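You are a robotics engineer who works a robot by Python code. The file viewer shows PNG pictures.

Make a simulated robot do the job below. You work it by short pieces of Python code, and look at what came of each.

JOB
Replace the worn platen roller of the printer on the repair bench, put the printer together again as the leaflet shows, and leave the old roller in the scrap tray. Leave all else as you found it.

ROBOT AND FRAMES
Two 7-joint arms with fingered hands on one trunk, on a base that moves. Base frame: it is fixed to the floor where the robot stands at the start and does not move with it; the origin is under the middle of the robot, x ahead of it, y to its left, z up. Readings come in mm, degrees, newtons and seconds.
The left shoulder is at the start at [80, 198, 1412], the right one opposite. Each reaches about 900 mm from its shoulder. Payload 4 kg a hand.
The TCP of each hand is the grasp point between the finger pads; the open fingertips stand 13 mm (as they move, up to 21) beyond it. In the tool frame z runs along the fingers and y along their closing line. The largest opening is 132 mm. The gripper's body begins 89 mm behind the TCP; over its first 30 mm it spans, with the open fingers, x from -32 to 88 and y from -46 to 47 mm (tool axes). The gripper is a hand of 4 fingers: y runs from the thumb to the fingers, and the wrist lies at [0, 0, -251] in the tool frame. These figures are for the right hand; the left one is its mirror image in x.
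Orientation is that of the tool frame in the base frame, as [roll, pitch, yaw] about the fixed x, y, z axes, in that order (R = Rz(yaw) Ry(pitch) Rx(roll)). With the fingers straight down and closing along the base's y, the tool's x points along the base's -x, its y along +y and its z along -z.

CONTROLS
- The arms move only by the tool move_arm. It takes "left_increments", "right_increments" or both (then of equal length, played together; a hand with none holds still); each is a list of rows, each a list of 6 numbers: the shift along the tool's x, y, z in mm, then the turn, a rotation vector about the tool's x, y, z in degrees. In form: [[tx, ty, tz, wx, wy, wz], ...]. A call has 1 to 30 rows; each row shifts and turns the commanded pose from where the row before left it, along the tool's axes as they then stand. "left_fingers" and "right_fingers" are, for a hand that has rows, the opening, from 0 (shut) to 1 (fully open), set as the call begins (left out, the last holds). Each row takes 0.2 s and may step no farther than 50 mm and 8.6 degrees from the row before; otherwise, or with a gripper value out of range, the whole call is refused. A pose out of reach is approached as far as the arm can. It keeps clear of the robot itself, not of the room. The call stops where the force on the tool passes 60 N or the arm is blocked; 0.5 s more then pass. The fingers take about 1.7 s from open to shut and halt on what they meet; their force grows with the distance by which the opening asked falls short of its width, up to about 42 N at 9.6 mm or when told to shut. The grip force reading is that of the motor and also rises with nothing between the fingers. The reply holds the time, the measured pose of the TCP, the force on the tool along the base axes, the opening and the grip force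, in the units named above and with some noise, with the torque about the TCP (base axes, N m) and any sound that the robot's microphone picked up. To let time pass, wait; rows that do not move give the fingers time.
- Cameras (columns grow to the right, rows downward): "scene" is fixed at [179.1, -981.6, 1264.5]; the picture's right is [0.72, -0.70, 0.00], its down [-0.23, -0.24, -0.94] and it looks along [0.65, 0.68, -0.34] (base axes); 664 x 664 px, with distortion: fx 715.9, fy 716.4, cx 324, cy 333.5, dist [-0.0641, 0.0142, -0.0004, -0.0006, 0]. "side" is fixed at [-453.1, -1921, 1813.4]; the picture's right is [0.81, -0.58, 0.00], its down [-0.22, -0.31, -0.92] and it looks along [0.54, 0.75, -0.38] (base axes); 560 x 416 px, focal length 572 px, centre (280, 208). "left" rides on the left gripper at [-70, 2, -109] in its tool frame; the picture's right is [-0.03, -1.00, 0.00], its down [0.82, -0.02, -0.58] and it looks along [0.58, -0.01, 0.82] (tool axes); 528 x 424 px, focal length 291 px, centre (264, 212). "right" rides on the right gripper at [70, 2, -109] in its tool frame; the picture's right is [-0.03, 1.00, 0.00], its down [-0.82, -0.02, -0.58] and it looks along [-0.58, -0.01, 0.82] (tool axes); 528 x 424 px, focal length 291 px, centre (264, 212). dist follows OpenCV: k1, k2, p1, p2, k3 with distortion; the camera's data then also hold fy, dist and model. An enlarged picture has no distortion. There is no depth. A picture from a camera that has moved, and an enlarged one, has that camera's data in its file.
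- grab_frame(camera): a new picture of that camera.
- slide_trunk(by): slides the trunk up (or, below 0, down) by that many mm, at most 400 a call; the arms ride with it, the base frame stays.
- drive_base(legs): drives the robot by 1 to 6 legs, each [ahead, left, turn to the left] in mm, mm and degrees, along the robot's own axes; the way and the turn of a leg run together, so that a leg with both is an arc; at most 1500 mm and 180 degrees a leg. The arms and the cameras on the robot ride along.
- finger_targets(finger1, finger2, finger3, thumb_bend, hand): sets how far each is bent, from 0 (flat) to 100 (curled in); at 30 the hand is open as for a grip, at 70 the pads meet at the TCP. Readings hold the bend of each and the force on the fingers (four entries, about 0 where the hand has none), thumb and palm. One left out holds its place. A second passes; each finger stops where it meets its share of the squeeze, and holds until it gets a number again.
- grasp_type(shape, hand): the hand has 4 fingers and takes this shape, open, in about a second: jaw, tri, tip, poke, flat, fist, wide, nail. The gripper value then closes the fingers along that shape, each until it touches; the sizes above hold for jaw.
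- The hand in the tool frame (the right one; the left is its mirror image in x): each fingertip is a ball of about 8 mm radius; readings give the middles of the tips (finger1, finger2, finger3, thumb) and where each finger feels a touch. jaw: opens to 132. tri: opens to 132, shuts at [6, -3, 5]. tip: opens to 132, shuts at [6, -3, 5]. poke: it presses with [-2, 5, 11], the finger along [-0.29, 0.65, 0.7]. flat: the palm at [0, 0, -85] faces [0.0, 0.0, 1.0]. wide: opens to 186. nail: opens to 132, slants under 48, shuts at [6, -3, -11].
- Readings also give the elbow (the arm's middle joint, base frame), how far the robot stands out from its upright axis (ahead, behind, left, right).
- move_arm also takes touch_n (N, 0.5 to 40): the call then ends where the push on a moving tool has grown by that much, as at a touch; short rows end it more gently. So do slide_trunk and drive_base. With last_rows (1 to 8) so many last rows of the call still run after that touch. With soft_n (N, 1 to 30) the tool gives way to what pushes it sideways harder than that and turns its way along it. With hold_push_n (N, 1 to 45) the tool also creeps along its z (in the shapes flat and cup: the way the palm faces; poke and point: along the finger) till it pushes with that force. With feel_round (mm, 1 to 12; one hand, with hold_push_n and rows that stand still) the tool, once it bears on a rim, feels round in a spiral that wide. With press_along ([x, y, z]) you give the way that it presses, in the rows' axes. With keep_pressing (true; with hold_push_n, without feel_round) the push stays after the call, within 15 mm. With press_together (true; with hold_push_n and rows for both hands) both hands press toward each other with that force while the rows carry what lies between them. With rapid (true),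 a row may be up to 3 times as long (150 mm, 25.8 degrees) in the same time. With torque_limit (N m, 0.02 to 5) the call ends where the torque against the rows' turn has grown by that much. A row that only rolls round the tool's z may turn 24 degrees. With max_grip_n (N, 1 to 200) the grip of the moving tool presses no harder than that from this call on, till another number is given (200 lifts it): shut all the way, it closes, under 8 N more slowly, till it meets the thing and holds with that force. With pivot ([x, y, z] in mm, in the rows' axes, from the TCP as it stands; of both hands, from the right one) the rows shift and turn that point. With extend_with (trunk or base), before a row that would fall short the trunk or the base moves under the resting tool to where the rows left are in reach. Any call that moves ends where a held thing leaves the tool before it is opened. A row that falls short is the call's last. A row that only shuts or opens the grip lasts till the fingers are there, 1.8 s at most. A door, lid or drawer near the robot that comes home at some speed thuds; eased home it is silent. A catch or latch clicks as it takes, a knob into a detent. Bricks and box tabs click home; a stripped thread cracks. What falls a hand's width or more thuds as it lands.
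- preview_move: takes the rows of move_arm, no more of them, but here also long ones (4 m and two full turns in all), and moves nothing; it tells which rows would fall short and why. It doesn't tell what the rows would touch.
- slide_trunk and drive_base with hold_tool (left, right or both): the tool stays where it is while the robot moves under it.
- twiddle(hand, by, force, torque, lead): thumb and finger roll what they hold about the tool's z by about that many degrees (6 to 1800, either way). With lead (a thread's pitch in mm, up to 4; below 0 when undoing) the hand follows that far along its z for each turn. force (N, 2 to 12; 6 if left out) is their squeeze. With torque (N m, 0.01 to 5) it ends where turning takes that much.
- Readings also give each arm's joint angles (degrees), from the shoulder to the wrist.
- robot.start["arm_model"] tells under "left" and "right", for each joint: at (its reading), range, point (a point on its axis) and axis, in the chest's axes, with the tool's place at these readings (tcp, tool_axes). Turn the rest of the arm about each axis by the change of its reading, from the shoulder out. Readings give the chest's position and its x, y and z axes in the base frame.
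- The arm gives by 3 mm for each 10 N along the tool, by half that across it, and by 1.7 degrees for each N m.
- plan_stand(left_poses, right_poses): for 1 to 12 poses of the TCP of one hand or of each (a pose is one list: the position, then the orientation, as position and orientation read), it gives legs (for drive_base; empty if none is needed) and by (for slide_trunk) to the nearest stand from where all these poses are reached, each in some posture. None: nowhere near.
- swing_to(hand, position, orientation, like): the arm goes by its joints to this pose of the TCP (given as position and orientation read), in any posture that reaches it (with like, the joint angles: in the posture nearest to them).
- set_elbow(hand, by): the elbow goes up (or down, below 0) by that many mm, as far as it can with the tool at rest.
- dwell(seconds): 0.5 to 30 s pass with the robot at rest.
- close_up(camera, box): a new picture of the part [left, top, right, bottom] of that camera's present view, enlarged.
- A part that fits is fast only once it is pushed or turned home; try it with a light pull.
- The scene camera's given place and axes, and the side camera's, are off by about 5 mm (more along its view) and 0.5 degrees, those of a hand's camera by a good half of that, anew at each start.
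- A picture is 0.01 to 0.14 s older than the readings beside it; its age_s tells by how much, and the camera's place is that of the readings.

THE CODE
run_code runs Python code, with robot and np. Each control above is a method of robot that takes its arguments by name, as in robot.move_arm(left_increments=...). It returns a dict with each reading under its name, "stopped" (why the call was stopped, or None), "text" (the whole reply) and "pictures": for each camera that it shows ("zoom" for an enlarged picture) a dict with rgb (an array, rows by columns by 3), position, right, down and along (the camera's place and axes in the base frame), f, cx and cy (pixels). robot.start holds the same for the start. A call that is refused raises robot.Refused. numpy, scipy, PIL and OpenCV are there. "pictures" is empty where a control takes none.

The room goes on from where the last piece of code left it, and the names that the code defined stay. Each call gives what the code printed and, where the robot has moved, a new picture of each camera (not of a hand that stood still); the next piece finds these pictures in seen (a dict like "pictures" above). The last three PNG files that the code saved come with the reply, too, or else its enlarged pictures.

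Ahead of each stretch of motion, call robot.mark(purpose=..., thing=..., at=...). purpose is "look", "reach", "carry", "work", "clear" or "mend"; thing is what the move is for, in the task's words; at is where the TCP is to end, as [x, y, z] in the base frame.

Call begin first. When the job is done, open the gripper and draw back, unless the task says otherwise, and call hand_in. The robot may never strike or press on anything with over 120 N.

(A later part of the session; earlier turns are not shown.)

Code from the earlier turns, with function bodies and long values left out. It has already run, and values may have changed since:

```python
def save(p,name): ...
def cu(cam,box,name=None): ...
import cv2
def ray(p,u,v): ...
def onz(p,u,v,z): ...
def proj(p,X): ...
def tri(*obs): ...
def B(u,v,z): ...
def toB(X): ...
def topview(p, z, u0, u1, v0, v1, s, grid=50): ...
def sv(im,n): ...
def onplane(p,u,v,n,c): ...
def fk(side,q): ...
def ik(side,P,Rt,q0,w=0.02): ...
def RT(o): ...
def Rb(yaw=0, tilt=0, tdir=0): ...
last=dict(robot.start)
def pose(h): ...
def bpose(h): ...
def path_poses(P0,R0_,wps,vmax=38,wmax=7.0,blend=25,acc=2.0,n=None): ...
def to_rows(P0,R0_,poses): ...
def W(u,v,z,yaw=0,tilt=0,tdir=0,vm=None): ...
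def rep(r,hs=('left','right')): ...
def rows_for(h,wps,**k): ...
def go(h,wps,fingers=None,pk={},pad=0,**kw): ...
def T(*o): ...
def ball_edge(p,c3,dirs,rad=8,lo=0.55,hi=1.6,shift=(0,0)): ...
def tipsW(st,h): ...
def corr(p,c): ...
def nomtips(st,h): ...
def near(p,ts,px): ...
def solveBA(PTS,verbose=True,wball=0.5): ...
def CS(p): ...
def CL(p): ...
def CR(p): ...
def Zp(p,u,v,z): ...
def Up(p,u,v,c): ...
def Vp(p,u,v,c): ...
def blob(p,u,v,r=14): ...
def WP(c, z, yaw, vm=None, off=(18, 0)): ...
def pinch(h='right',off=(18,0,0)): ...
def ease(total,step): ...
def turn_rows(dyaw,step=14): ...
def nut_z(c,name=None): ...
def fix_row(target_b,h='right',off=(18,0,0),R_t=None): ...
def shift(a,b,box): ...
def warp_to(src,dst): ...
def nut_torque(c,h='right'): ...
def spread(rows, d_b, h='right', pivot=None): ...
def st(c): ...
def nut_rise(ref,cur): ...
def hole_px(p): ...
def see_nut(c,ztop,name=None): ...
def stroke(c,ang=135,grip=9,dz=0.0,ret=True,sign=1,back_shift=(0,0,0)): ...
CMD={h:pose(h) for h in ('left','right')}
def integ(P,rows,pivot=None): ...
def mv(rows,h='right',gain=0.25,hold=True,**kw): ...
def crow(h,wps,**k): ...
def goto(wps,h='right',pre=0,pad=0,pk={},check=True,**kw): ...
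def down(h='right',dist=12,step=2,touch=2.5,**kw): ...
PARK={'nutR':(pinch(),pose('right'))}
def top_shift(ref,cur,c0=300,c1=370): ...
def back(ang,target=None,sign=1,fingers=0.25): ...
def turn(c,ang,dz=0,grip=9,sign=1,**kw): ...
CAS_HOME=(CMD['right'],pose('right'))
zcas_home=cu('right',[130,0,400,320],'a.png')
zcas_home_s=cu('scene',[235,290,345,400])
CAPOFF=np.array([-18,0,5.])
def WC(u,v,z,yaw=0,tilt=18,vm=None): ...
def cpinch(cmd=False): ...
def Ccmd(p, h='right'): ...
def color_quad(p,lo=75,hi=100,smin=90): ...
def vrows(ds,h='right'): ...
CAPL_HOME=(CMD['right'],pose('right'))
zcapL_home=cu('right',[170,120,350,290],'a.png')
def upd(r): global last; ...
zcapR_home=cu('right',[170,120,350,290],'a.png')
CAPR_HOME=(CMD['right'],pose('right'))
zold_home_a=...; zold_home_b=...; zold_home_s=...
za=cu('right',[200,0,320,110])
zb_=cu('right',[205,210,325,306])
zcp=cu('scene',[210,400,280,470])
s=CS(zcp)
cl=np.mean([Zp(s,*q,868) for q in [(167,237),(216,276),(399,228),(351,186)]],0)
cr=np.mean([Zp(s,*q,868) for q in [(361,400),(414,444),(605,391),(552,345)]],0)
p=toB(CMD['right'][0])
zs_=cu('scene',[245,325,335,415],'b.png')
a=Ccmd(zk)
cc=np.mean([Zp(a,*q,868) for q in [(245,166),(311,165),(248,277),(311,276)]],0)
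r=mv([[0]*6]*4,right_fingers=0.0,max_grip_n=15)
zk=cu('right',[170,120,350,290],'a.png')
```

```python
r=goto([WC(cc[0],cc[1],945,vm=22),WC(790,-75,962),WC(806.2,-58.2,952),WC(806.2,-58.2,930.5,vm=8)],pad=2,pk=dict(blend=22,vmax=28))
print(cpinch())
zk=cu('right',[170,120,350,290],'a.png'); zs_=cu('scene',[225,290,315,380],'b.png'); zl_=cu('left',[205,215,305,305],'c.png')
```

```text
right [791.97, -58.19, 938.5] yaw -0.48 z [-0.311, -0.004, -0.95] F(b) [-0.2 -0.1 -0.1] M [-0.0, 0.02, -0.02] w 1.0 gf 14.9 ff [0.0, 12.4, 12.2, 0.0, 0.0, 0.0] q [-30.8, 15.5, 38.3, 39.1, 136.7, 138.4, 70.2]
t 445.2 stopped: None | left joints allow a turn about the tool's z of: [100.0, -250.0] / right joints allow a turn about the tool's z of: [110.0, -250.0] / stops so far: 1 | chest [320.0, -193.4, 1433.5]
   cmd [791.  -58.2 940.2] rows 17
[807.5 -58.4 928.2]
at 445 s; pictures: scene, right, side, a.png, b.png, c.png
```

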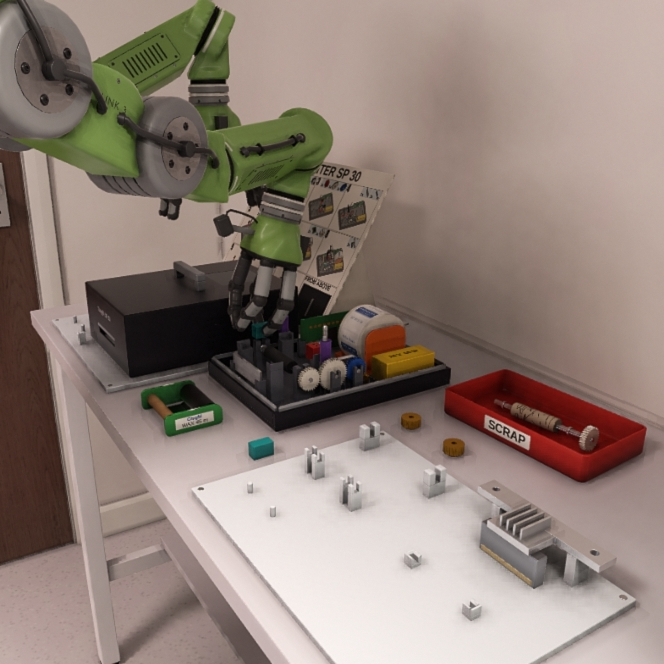

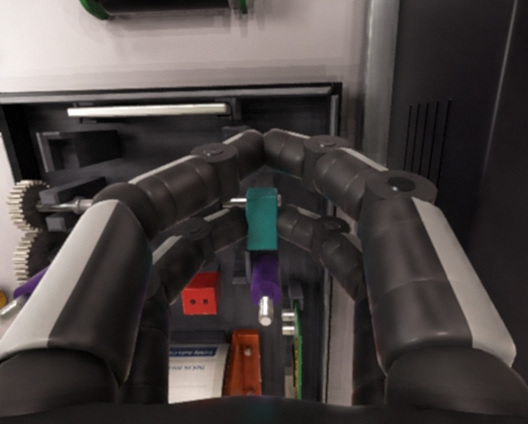

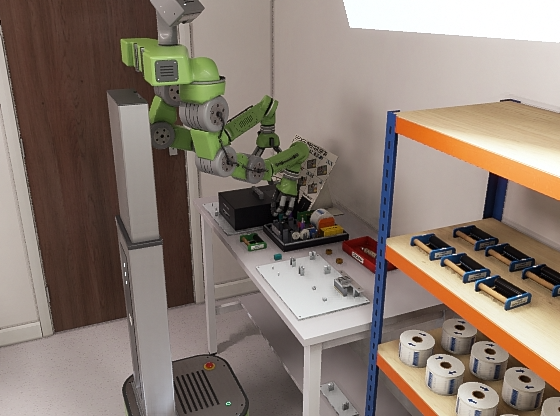

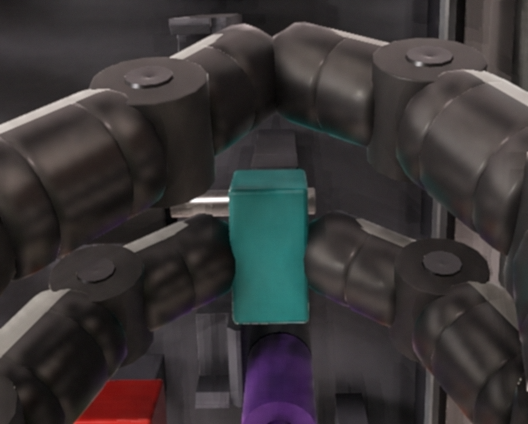

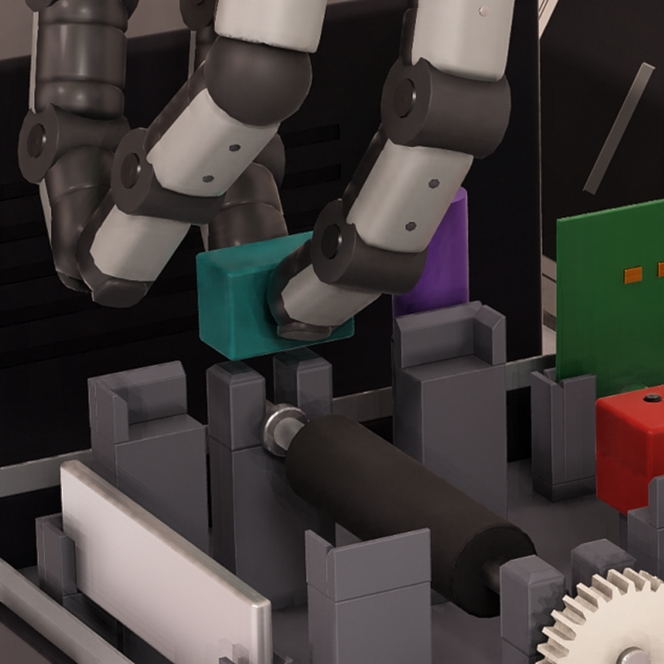

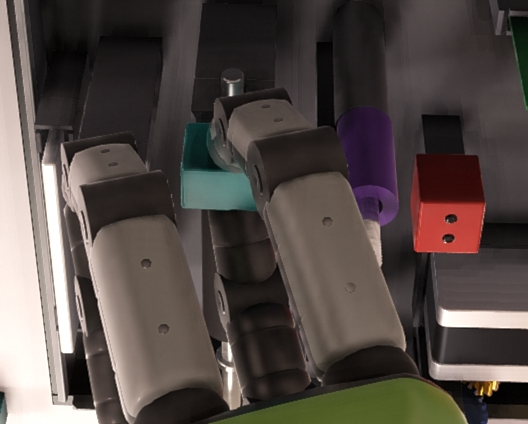

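```python
robot.mark(purpose='work',thing='left bearing cap',at=WC(805.5,-58.2,920.3)[0].tolist())
r=mv(spread([[0]*6],(-1.0,0,-0.8))+vrows([-1.5,-1.5,-1.5,-1.5,-1.5,-1.2,-1.2,-1,-1,-1,-1]),touch_n=9,hold=False); rep(r,('right',)); print(cpinch())
zk=cu('right',[170,120,350,290],'a.png'); zs_=cu('scene',[225,290,315,380],'b.png')
```

```text
right [791.21, -57.54, 928.9] yaw -0.44 z [-0.307, -0.001, -0.952] F(b) [-1.2  2.6  1.2] M [0.05, -0.01, 0.06] w 1.0 gf 14.4 ff [0.0, 14.2, 12.1, 0.0, 0.1, 0.0] q [-30.8, 16.2, 35.9, 39.5, 138.3, 136.1, 71.5]
t 447.8 stopped: None | right joints allow a turn about the tool's z of: [110.0, -250.0] / stops so far: 1 | chest [319.8, -193.0, 1433.5]
[806.8 -57.7 918.6]
at 448 s; pictures: scene, right, side, a.png, b.png
```

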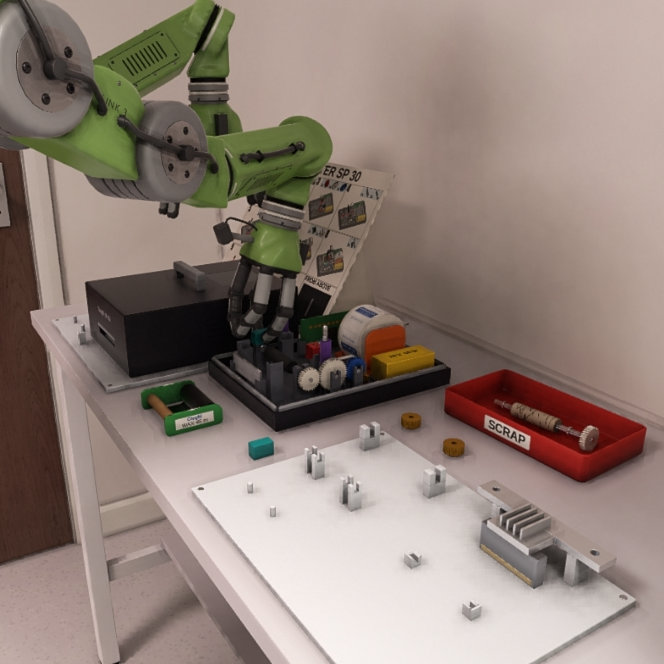

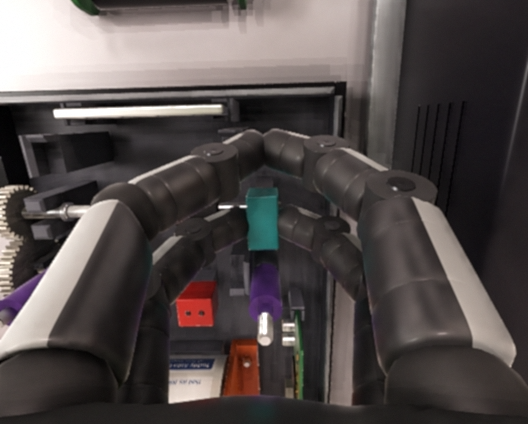

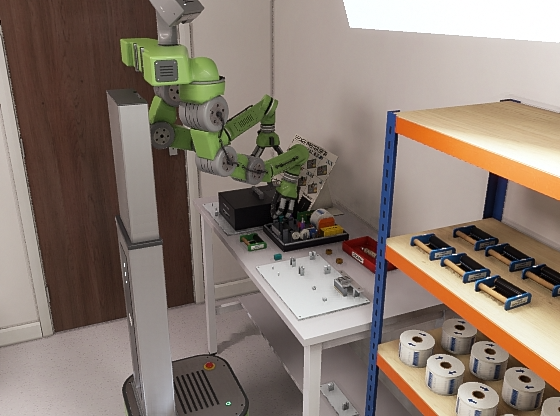

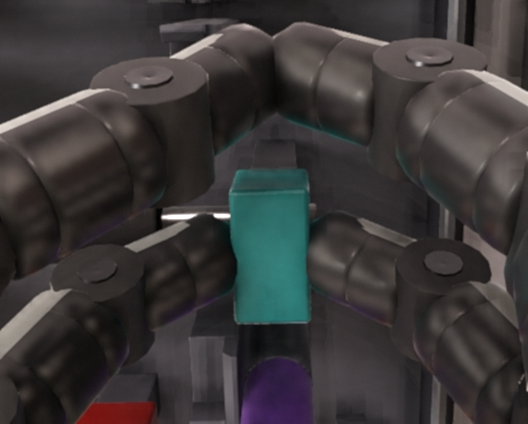

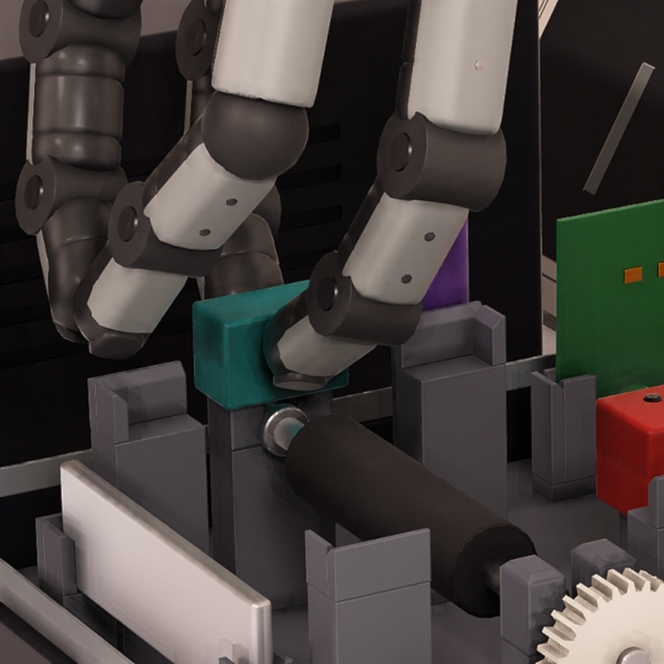

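```python
r=mv(vrows([-0.8]*7),touch_n=10,hold=False); rep(r,('right',)); print(cpinch(),last.get('right_touch'))
zk=cu('right',[170,120,350,290],'a.png'); zs_=cu('scene',[225,290,315,380],'b.png')
```

```text
right [790.83, -57.21, 928.8] yaw -0.47 z [-0.306, 0.001, -0.952] F(b) [-0.7  2.4  0.7] M [0.02, -0.04, 0.04] w 1.0 gf 15.2 ff [0.0, 14.9, 12.9, 0.1, 0.0, 0.0] q [-30.9, 15.7, 36.1, 40.0, 138.3, 136.2, 71.6]
t 449.6 stopped: stopped in row 6 (right hand): the force on the tool changed by as much as was asked; the commanded pose now lies on the row's line, as far along as the tool got | right joints allow a turn about the tool's z of: [110.0, -250.0] / heard: snap / stops so far: 1 / stopped in row 6 (right hand): the force on the tool changed by as much as was asked; the commanded pose now lies on the row's line, as far along as the tool got | chest [320.1, -193.0, 1433.4]
[806.4 -57.4 918.5] [None, [-18.9, 7.9, 4.5], [-18.0, -6.2, 4.1], None]
at 450 s; pictures: scene, side, a.png, b.png
```

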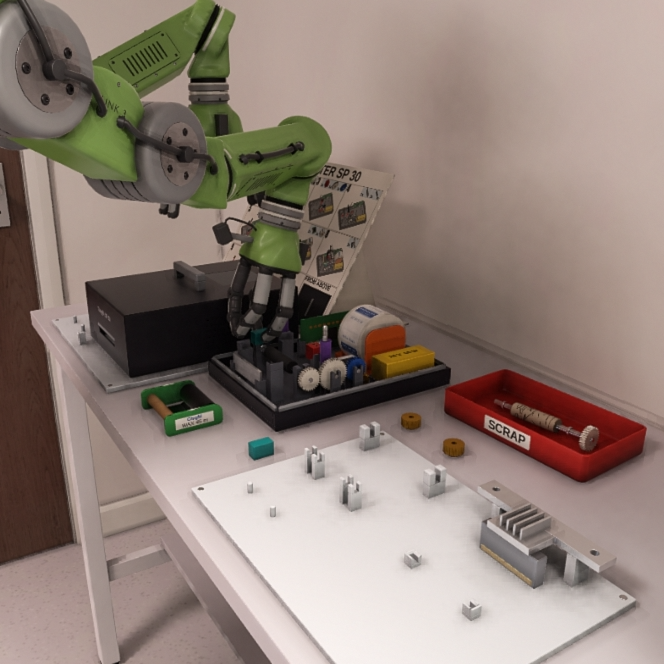

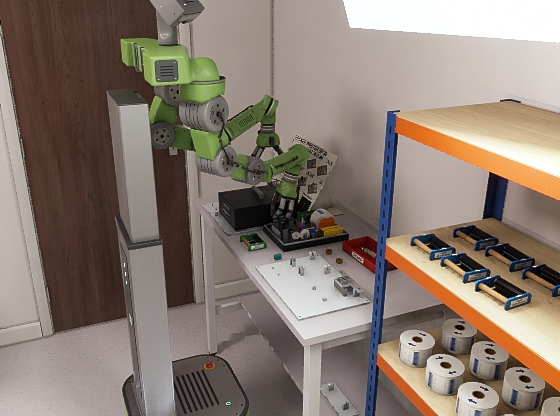

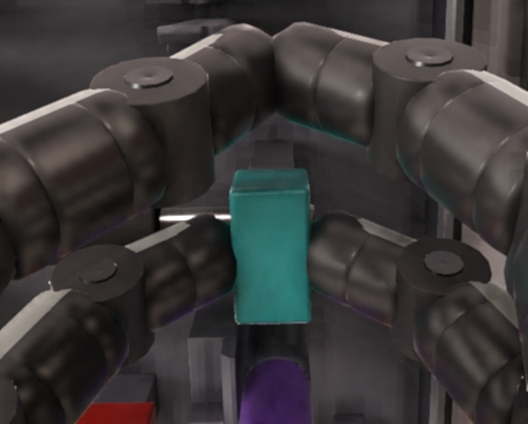

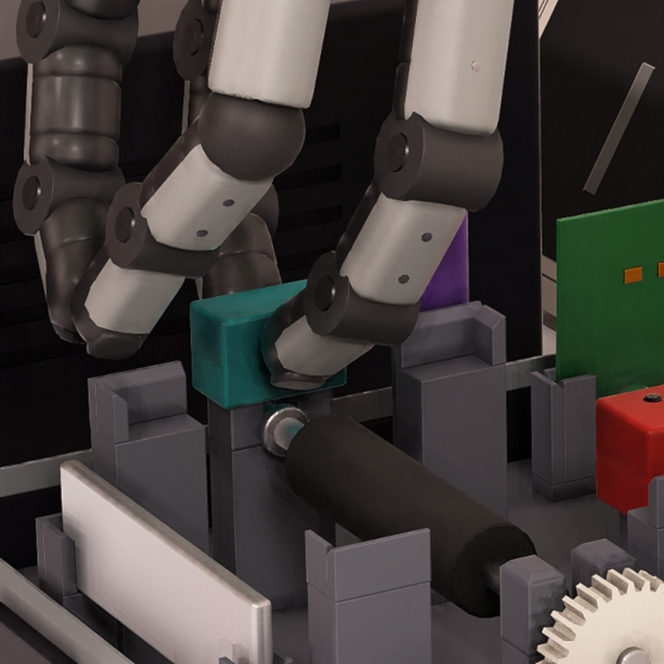

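```python
c=cpinch(True)
robot.mark(purpose='reach',thing='right bearing cap',at=WC(697.4,-255.2,865)[0].tolist())
r=goto([WC(c[0],c[1],958,vm=16),WC(770,-140,962),WC(697.4,-255.2,930),WC(697.4,-255.2,888,vm=14)],pre=1,pad=1,pk=dict(blend=18,vmax=30),right_fingers=0.18,max_grip_n=200)
zk=cu('right',[170,120,350,290],'a.png'); print(cpinch())
```

```text
right [682.72, -256.58, 897.3] yaw 0.4 z [-0.314, -0.002, -0.949] F(b) [ 0.  -0.5  0.3] M [0.0, 0.0, 0.01] w 23.2 gf 0.0 ff [0.0, 0.0, 0.1, 0.0, 0.0, 0.1] q [-10.6, -33.8, 67.8, 55.7, 131.2, 137.4, 48.7]
t 454.8 stopped: None | left joints allow a turn about the tool's z of: [100.0, -250.0] / right joints allow a turn about the tool's z of: [140.0, -230.0] / stops so far: 1 | chest [318.8, -193.4, 1432.5]
   cmd [ 682.1 -255.5  898.1] rows 18
[ 698.2 -256.5  886.9]
at 455 s; pictures: scene, right, side, a.png
```

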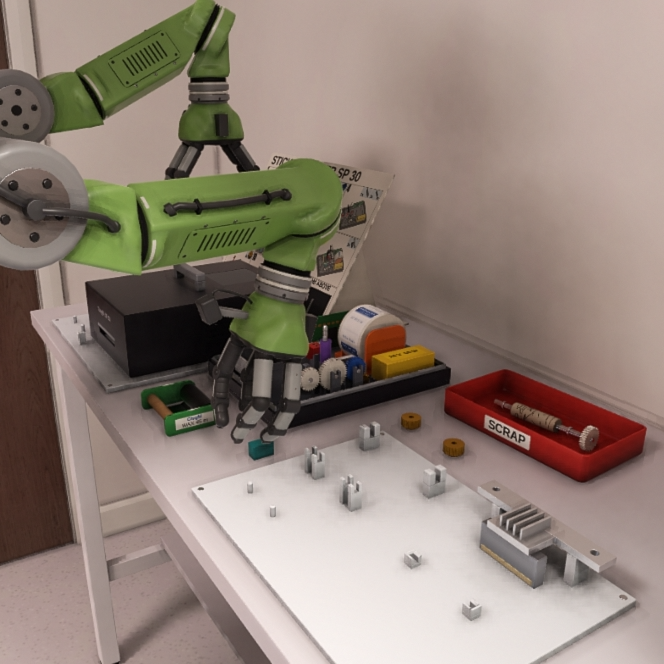

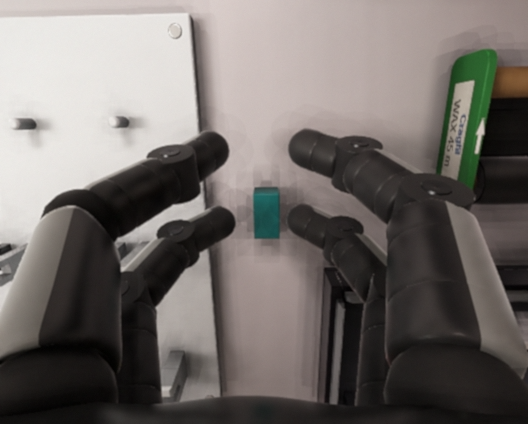

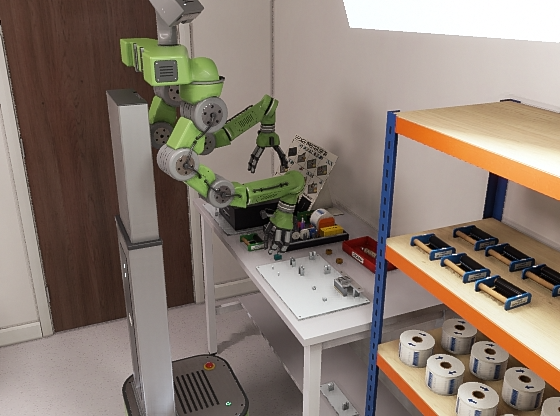

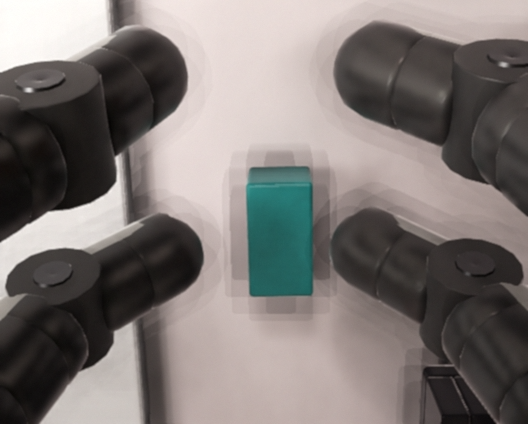

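```python
a=Ccmd(zk); cc=np.mean([Zp(a,*q,868) for q in [(247,185),(313,184),(250,297),(313,296)]],0); print(cc)
r=goto([WC(cc[0]-6.0,cc[1],878),WC(cc[0]-6.0,cc[1],865.5,vm=6)],pad=1,pk=dict(vmax=8,blend=5),check=False)
r=mv([[0]*6]*4,right_fingers=0.0,max_grip_n=15); rep(r,('right',)); print(cpinch(),last.get('right_touch'))
robot.mark(purpose='carry',thing='right bearing cap',at=WC(799.5,-173,921.5)[0].tolist())
zk=cu('right',[170,120,350,290],'a.png'); print(toB(CAPR_HOME[0][0]+CAPR_HOME[0][1]@CAPOFF)); save(zcapR_home,'b.png')
```

```text
[ 701.4 -252.9  868. ]
right [679.35, -255.68, 877.6] yaw 0.4 z [-0.314, -0.002, -0.949] F(b) [-0.1  0.3 -0.7] M [-0.03, 0.0, -0.01] w 23.2 gf 0.1 ff [0.0, 0.0, 0.1, 0.1, 0.0, 0.1] q [-11.1, -31.6, 62.8, 56.1, 134.4, 133.1, 52.0]
t 456.2 stopped: None | left joints allow a turn about the tool's z of: [100.0, -250.0] / right joints allow a turn about the tool's z of: [130.0, -230.0] / stops so far: 1 | chest [319.0, -193.4, 1432.5]
   cmd [ 679.7 -253.6  876.3] rows 7
right [679.33, -255.59, 877.7] yaw 0.4 z [-0.314, -0.002, -0.949] F(b) [ 0.1  0.7 -1.1] M [0.01, 0.02, 0.01] w 0.3 gf 15.0 ff [0.1, 13.3, 13.3, 0.1, 0.1, 0.0] q [-11.1, -31.6, 62.8, 56.2, 134.4, 133.1, 52.0]
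t 457.8 stopped: None | left joints allow a turn about the tool's z of: [100.0, -250.0] / right joints allow a turn about the tool's z of: [130.0, -230.0] / stops so far: 1 | chest [318.9, -193.3, 1432.5]
[ 694.8 -255.5  867.3] [None, [-18.2, 6.0, 4.8], [-18.3, -9.0, 5.0], None]
[ 799.5 -172.7  920.6]
at 458 s; pictures: scene, right, side, a.png, b.png
```

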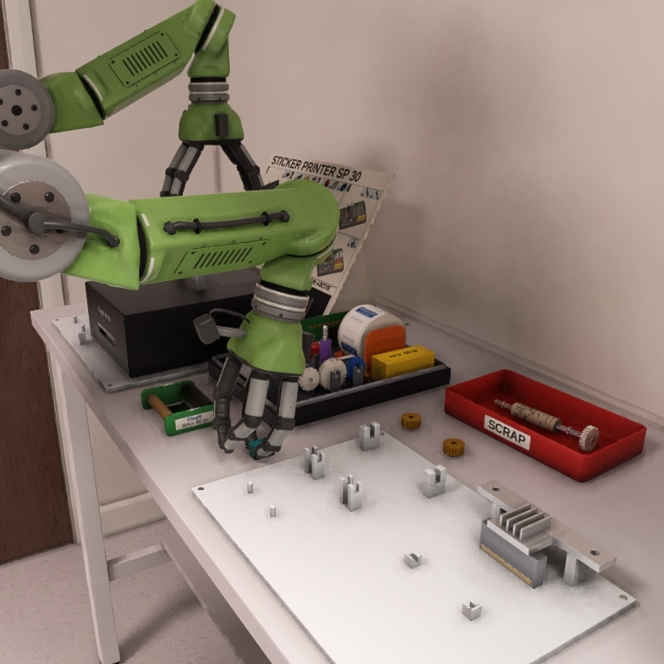

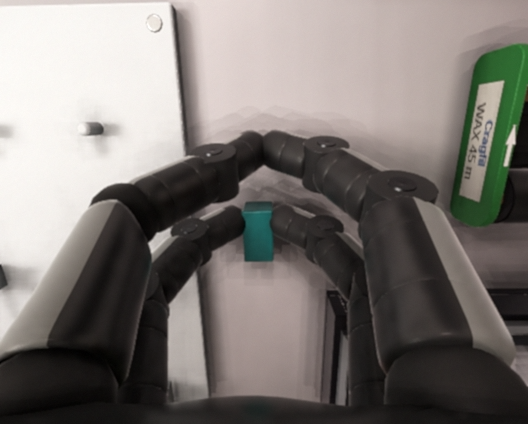

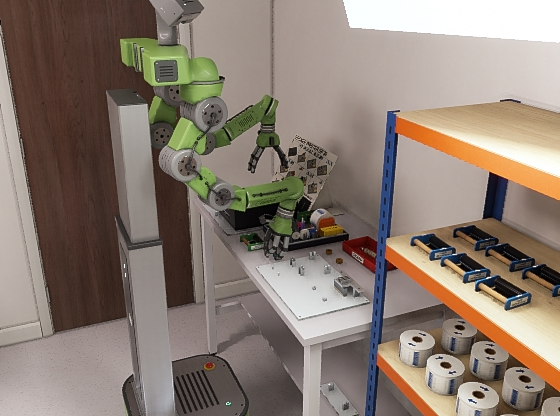

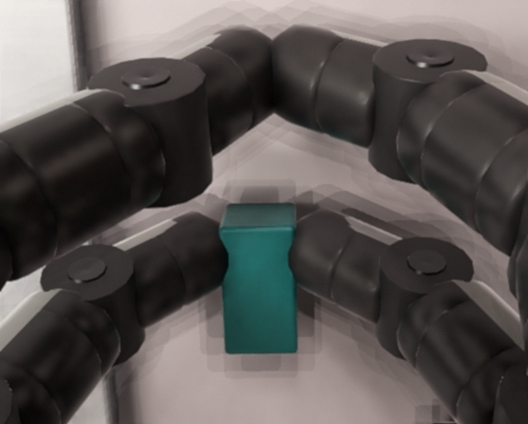

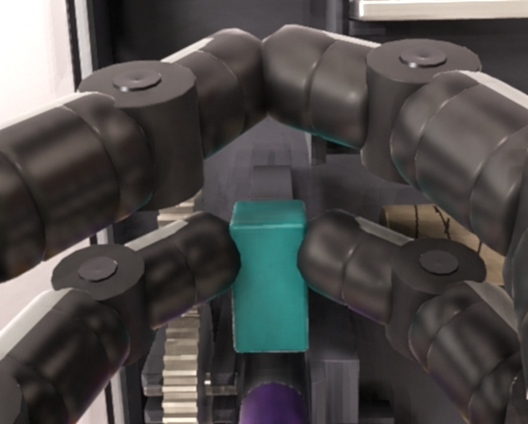

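```python
c=cpinch(True)
r=goto([WC(c[0],c[1],945,vm=22),WC(785,-180,958),WC(799.3,-170.9,950),WC(799.3,-170.9,931.5,vm=8)],pad=2,pk=dict(blend=20,vmax=28))
print(cpinch())
zk=cu('right',[170,120,350,290],'a.png'); zs_=cu('scene',[262,320,342,400],'b.png')
```

```text
right [784.92, -170.94, 940.4] yaw -0.13 z [-0.309, 0.002, -0.951] F(b) [-0.4 -0.2  0.1] M [0.01, 0.01, 0.02] w 0.3 gf 14.8 ff [0.1, 13.7, 13.7, 0.0, 0.0, 0.1] q [-18.8, -3.4, 56.6, 42.0, 127.6, 146.2, 51.7]
t 461.6 stopped: None | left joints allow a turn about the tool's z of: [100.0, -250.0] / right joints allow a turn about the tool's z of: [130.0, -240.0] / stops so far: 1 | chest [320.2, -193.8, 1428.8]
   cmd [ 784.  -170.9  941.5] rows 15
[ 800.5 -171.   930.1]
at 462 s; pictures: scene, right, side, a.png, b.png
```

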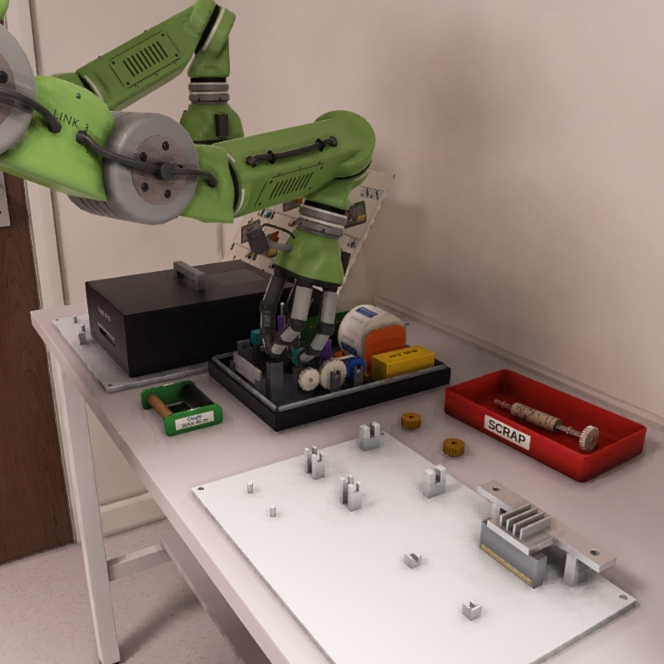

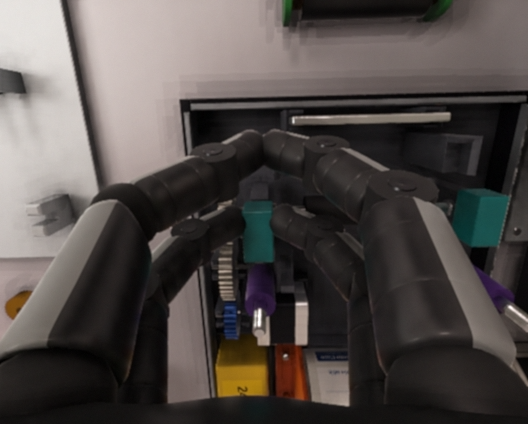

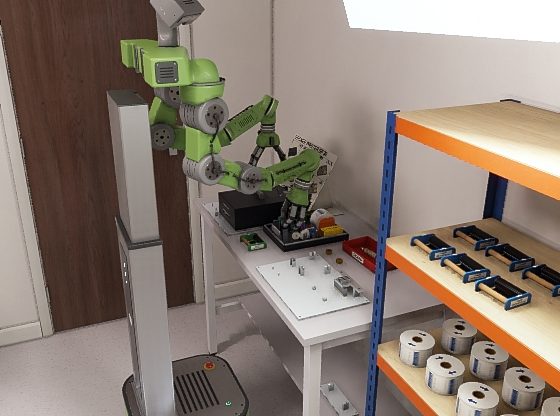

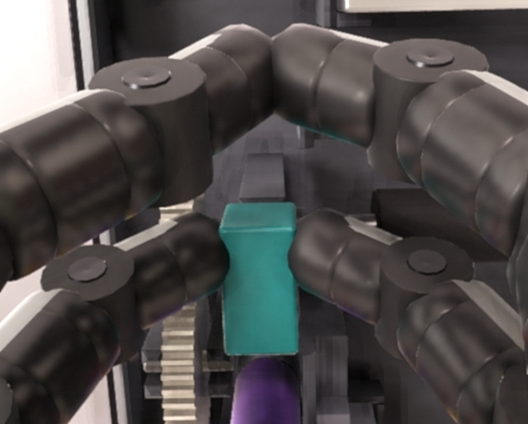

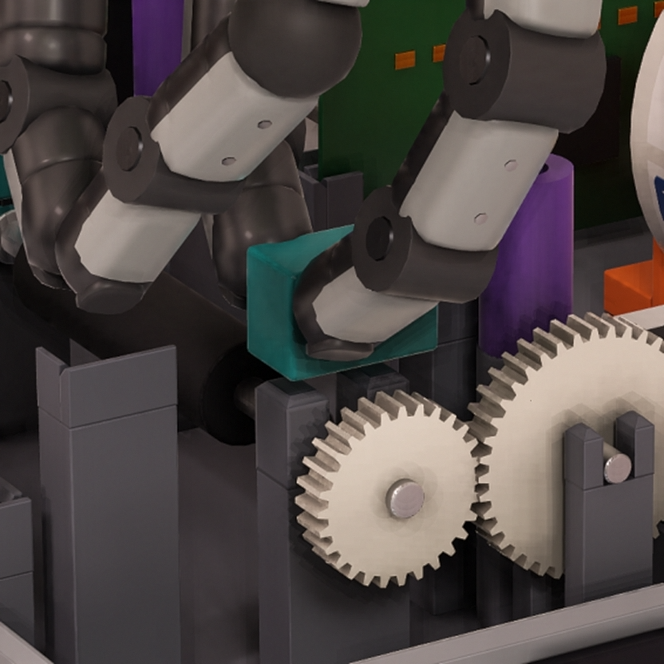

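```python
robot.mark(purpose='work',thing='right bearing cap',at=WC(798,-170.6,921)[0].tolist())
r=mv(spread([[0]*6]*2,(-1.4,0.3,-1.0))+vrows([-1.5,-1.5,-1.5,-1.5,-1.5,-1.2,-1.2,-1,-1,-1,-1,-0.8,-0.8,-0.8,-0.8]),touch_n=10,hold=False); rep(r,('right',)); print(cpinch(),last.get('right_touch'))
zk=cu('right',[170,120,350,290],'a.png'); zs_=cu('scene',[262,320,342,400],'b.png')
```

```text
right [784.48, -170.83, 931.8] yaw -0.13 z [-0.302, 0.002, -0.953] F(b) [-2.2  0.2  3.3] M [-0.0, -0.03, 0.04] w 0.5 gf 15.1 ff [0.0, 15.9, 15.2, 0.0, 0.1, 0.0] q [-18.9, -3.2, 54.1, 43.5, 129.1, 144.1, 53.4]
t 465.1 stopped: stopped in row 15 (right hand): the force on the tool changed by as much as was asked; the commanded pose now lies on the row's line, as far along as the tool got | right joints allow a turn about the tool's z of: [130.0, -240.0] / heard: snap / stops so far: 1 / stopped in row 15 (right hand): the force on the tool changed by as much as was asked; the commanded pose now lies on the row's line, as far along as the tool got | chest [318.3, -194.7, 1430.7]
[ 800.1 -170.8  921.6] [None, [-17.5, 5.9, 4.4], [-17.6, -9.3, 4.5], None]
at 465 s; pictures: scene, right, side, a.png, b.png
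```

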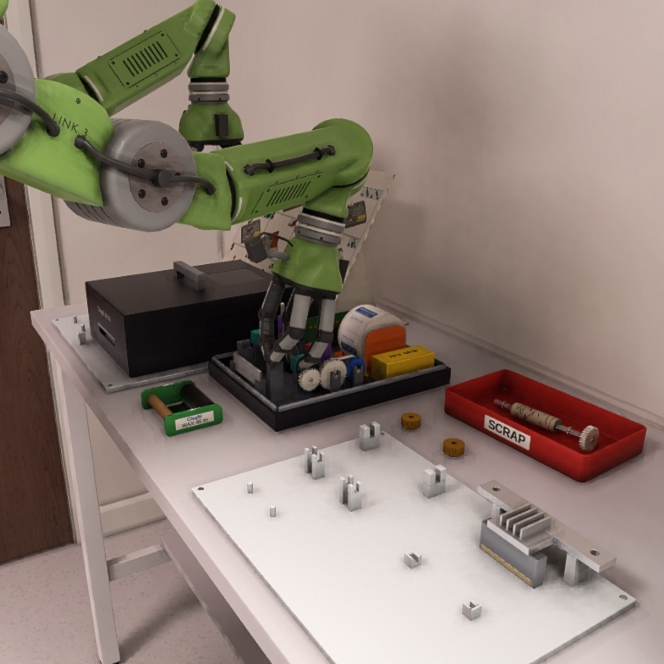

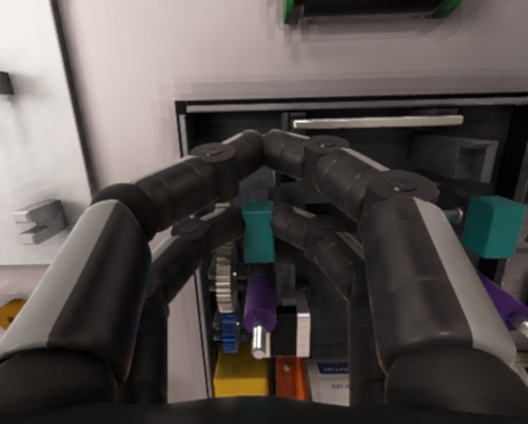

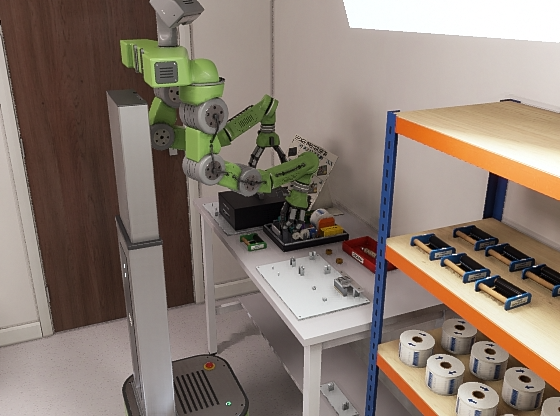

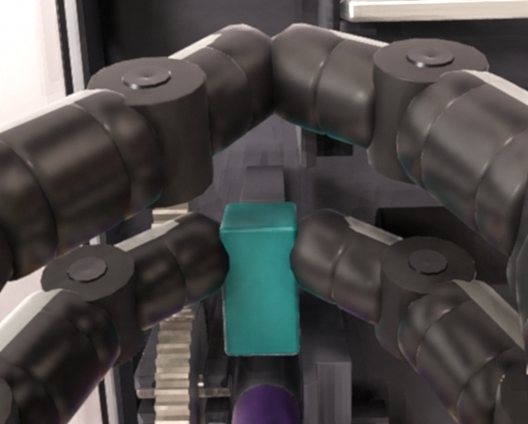

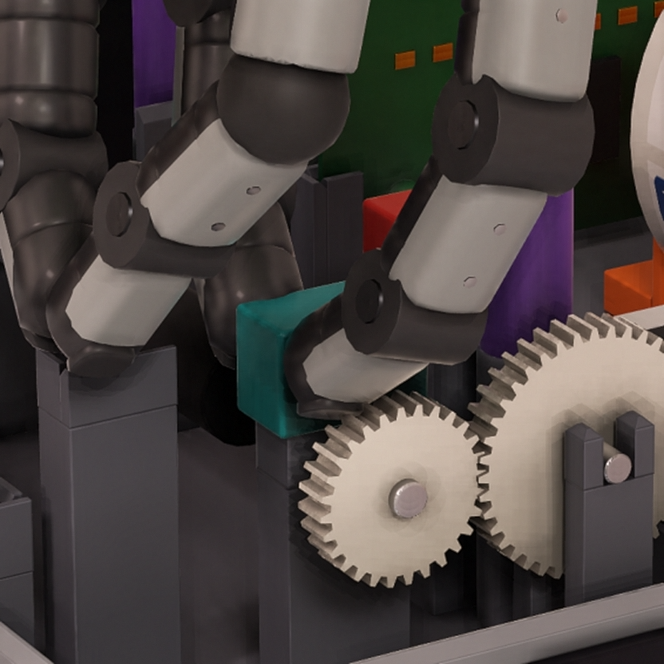

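```python
robot.mark(purpose='clear',thing='right bearing cap',at=WC(800,-172,960)[0].tolist())
r=mv(spread([[0]*6],(0,-1.3,1.2))+[[0]*6]+vrows([1.5,3,6,9,9,7]),right_fingers=0.125,max_grip_n=200); rep(r,('right',))
pc=PARK['cas'][0]; print(pc)
robot.mark(purpose='reach',thing='ribbon cassette',at=B(*pc).tolist())
r=goto([W(730,-140,975,45,8,180),W(pc[0]+0.5,pc[1],935,90),W(pc[0]+0.5,pc[1],910,90,vm=14)],pad=1,pk=dict(blend=18,vmax=28,wmax=8),right_fingers=0.66)
zs_=cu('scene',[235,290,345,400],'b.png'); zk=cu('right',[130,0,400,320],'a.png')
```

```text
right [783.77, -172.73, 966.8] yaw -0.23 z [-0.304, 0.003, -0.953] F(b) [-0.   0.1 -0.2] M [-0.02, 0.01, 0.0] w 16.9 gf 0.0 ff [0.0, 0.0, 0.1, 0.1, 0.1, 0.0] q [-18.7, -6.1, 63.5, 40.3, 123.0, 151.7, 47.3]
t 467.1 stopped: None | left joints allow a turn about the tool's z of: [100.0, -250.0] / right joints allow a turn about the tool's z of: [130.0, -230.0] / stops so far: 1 | chest [318.8, -194.9, 1430.8]
[ 663.6 -110.2  869. ]
right [662.84, -110.75, 908.6] yaw 89.8 z [-0.007, -0.003, -1.0] F(b) [-0.5 -0.5  0.4] M [0.04, -0.02, -0.01] w 84.7 gf 0.1 ff [0.1, 0.1, 0.0, 0.0, 0.0, 0.0] q [-41.9, -39.1, 67.1, 66.8, 140.8, 117.0, 2.9]
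t 470.6 stopped: None | left joints allow a turn about the tool's z of: [100.0, -250.0] / right joints allow a turn about the tool's z of: [180.0, -180.0] / stops so far: 1 | chest [319.8, -193.2, 1432.8]
   cmd [ 663.8 -110.3  909.6] rows 17
at 471 s; pictures: scene, right, side, b.png, a.png
```

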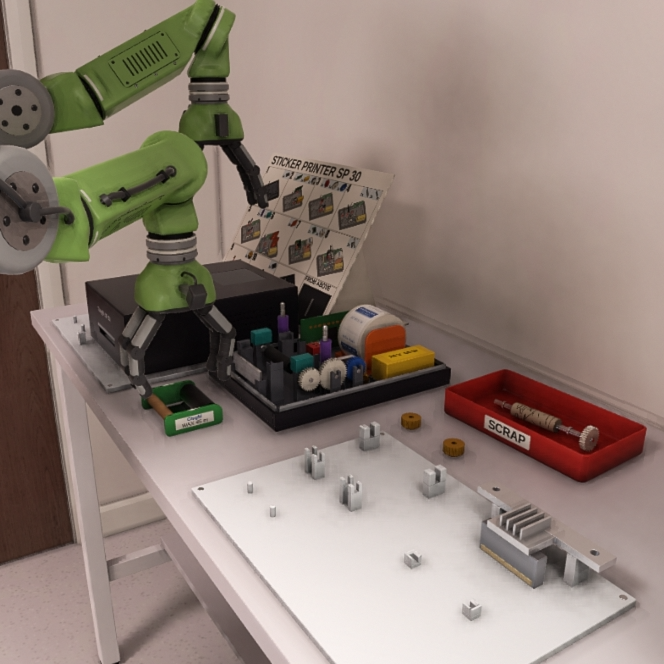

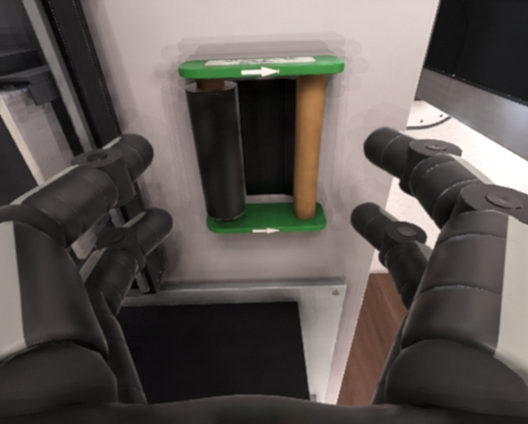

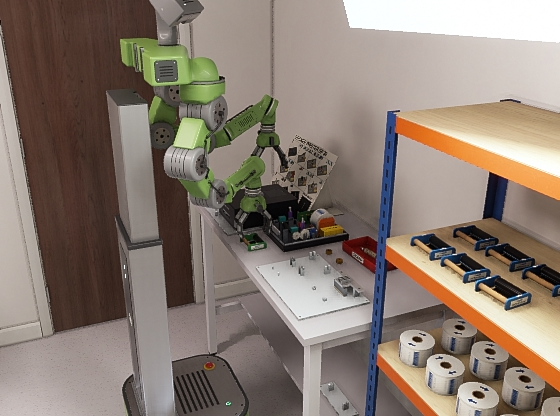

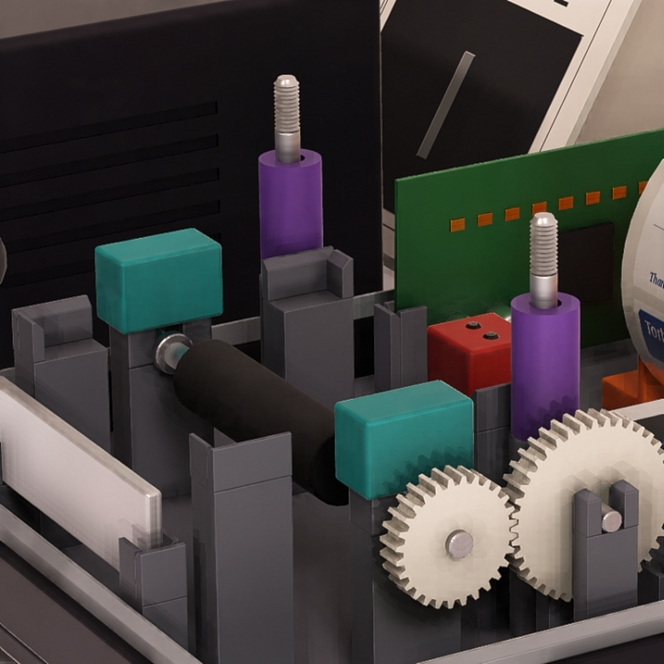

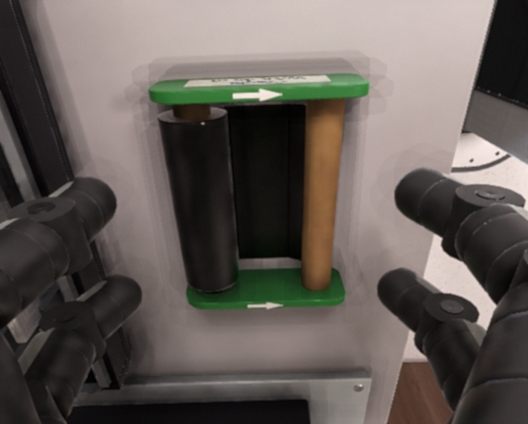

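```python
def white_c(p,u,v,w=45,h=14):
    x0,y0=int(u-w),int(v-h); t=p['rgb'][y0:y0+2*h,x0:x0+2*w].astype(float)
    m=t.min(2); th=(m.max()+np.median(m))/2; n,lab,stt,cen=cv2.connectedComponentsWithStats((m>th).astype(np.uint8))
    k=1+np.argmin(np.linalg.norm(cen[1:]-[w,h],axis=1)+1000*(stt[1:,4]<30)); return cen[k]+[x0,y0]
ref=CR(zcas_home); pm=toB(CAS_HOME[1][0])
A0=np.array([Zp(ref,*white_c(zcas_home,262,123,40,10),938.3),Zp(ref,*white_c(zcas_home,268,374,28,6),938.3)])
def rel(A,P):
    p,R_=P; return (np.array([B(*a) for a in A])-p)@R_
T0=rel(A0,CAS_HOME[1]); print('ref in tool',T0)
cur=Ccmd(zk); A1=np.array([Zp(cur,*white_c(zk,258,95,32,8),879),Zp(cur,*white_c(zk,266,306,22,5),879)])
def fit_pose(Tt,A):
    # yaw and TCP such that tool points Tt lie over bench points A
    d0=(Rb(0)@(Tt[1]-Tt[0]))[:2]; d1=(A[1]-A[0])[:2]
    yaw=np.degrees(np.arctan2(d1[1],d1[0])-np.arctan2(d0[1],d0[0])); yaw=(yaw+180)%360-180
    return A.mean(0)-Rb(yaw)@Tt.mean(0),yaw
P,yw=fit_pose(T0,A1); print(P,yw)
r=goto([W(P[0],P[1],890,yw),W(P[0],P[1],868.8,yw,vm=7)],pad=1,pk=dict(vmax=10,blend=5),check=False)
r=mv([[0]*6]*4,right_fingers=0.0,max_grip_n=15); rep(r,('right',)); print(last.get('right_touch'))
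zk=cu('right',[130,0,400,320],'a.png'); print(white_c(zk,262,123,40,10),white_c(zcas_home,262,123,40,10),white_c(zk,268,374,28,8),white_c(zcas_home,268,374,28,6))
```

```text
ref in tool [[ 43.6   2.7 -10.6]
 [-43.6   2.5 -10.9]]
[ 664.4 -109.3  868.3] 90.57552086455416
right [663.11, -108.23, 868.3] yaw 90.8 z [-0.005, 0.002, -1.0] F(b) [-0.5 -0.7  0.7] M [0.02, 0.0, 0.0] w 84.7 gf 0.0 ff [0.0, 0.0, 0.1, 0.0, 0.0, 0.0] q [-42.0, -35.2, 60.2, 64.5, 145.3, 108.9, 6.2]
t 472.4 stopped: None | left joints allow a turn about the tool's z of: [100.0, -250.0] / right joints allow a turn about the tool's z of: [170.0, -180.0] / stops so far: 1 | chest [319.7, -193.2, 1432.8]
   cmd [ 664.1 -109.   868.7] rows 8
right [663.21, -108.21, 868.3] yaw 90.8 z [-0.005, 0.003, -1.0] F(b) [-0.6  0.4 -0.1] M [-0.0, 0.02, -0.01] w 61.5 gf 15.2 ff [13.4, 13.1, 13.1, 0.0, 13.5, 0.1] q [-41.9, -35.2, 60.2, 64.6, 145.3, 108.9, 6.2]
t 474.6 stopped: None | left joints allow a turn about the tool's z of: [100.0, -250.0] / right joints allow a turn about the tool's z of: [170.0, -180.0] / stops so far: 1 | chest [319.8, -193.2, 1432.8]
[[18.3, 32.8, 5.1], [-18.6, 33.2, 4.3], [-17.8, -33.4, 5.2], [17.2, -33.9, 5.1]]
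[259.1 119.3] [260.  122.8] [267.6 371.4] [266.7 373.3]
at 475 s; pictures: scene, right, side, a.png
```

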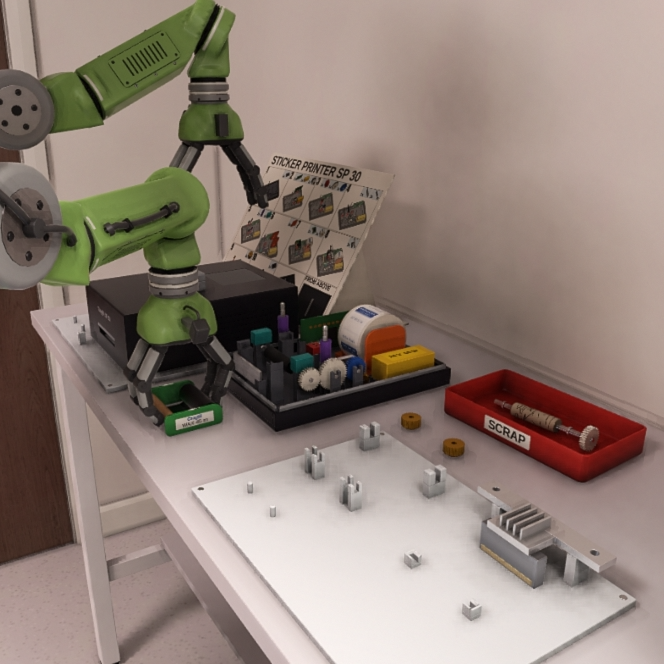

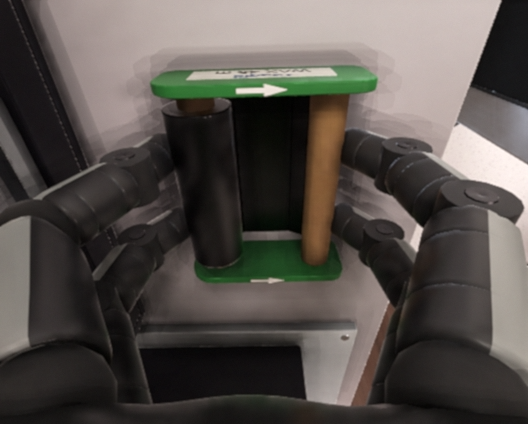

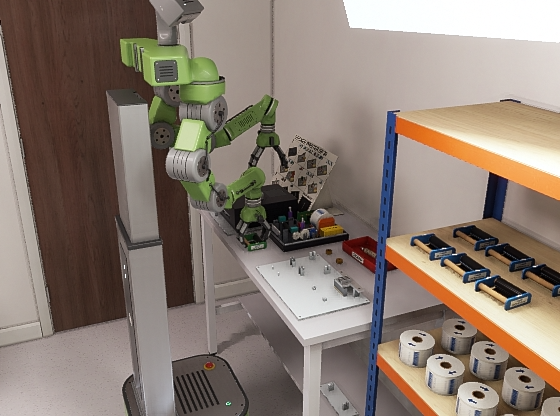

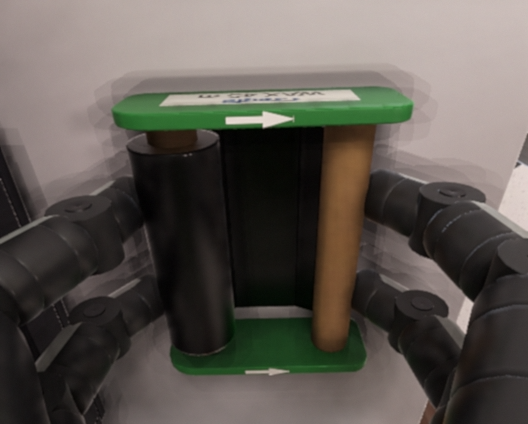

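```python
hp=toB(CAS_HOME[0][0]); print(hp)
robot.mark(purpose='carry',thing='ribbon cassette',at=B(hp[0],hp[1]+1,927).tolist())
c=toB(CMD['right'][0])
r=goto([W(c[0],c[1],950,yw,vm=22),W(740,-112,985,89.8),W(hp[0],hp[1]+1.0,985,89.8),W(hp[0],hp[1]+1.0,960,89.8,vm=14),W(hp[0],hp[1]+1.0,941,89.8,vm=7)],pad=2,pk=dict(blend=22,vmax=28))
zk=cu('right',[130,0,400,320],'a.png'); zs_=cu('scene',[235,290,345,400],'b.png'); save(zcas_home_s,'c.png')
```

```text
[ 810.  -114.7  928. ]
right [809.89, -115.48, 939.7] yaw 89.8 z [-0.003, -0.002, -1.0] F(b) [-0.3 -0.3 -0.1] M [-0.02, 0.06, 0.01] w 61.2 gf 15.0 ff [13.5, 13.3, 13.0, 0.1, 13.5, 0.1] q [-28.4, -10.5, 61.1, 47.7, 138.0, 121.8, -13.3]
t 478.3 stopped: None | left joints allow a turn about the tool's z of: [100.0, -250.0] / right joints allow a turn about the tool's z of: [190.0, -170.0] / stops so far: 1 | chest [320.6, -193.6, 1427.5]
   cmd [ 809.9 -114.2  940.7] rows 18
at 478 s; pictures: scene, right, side, a.png, b.png, c.png
```

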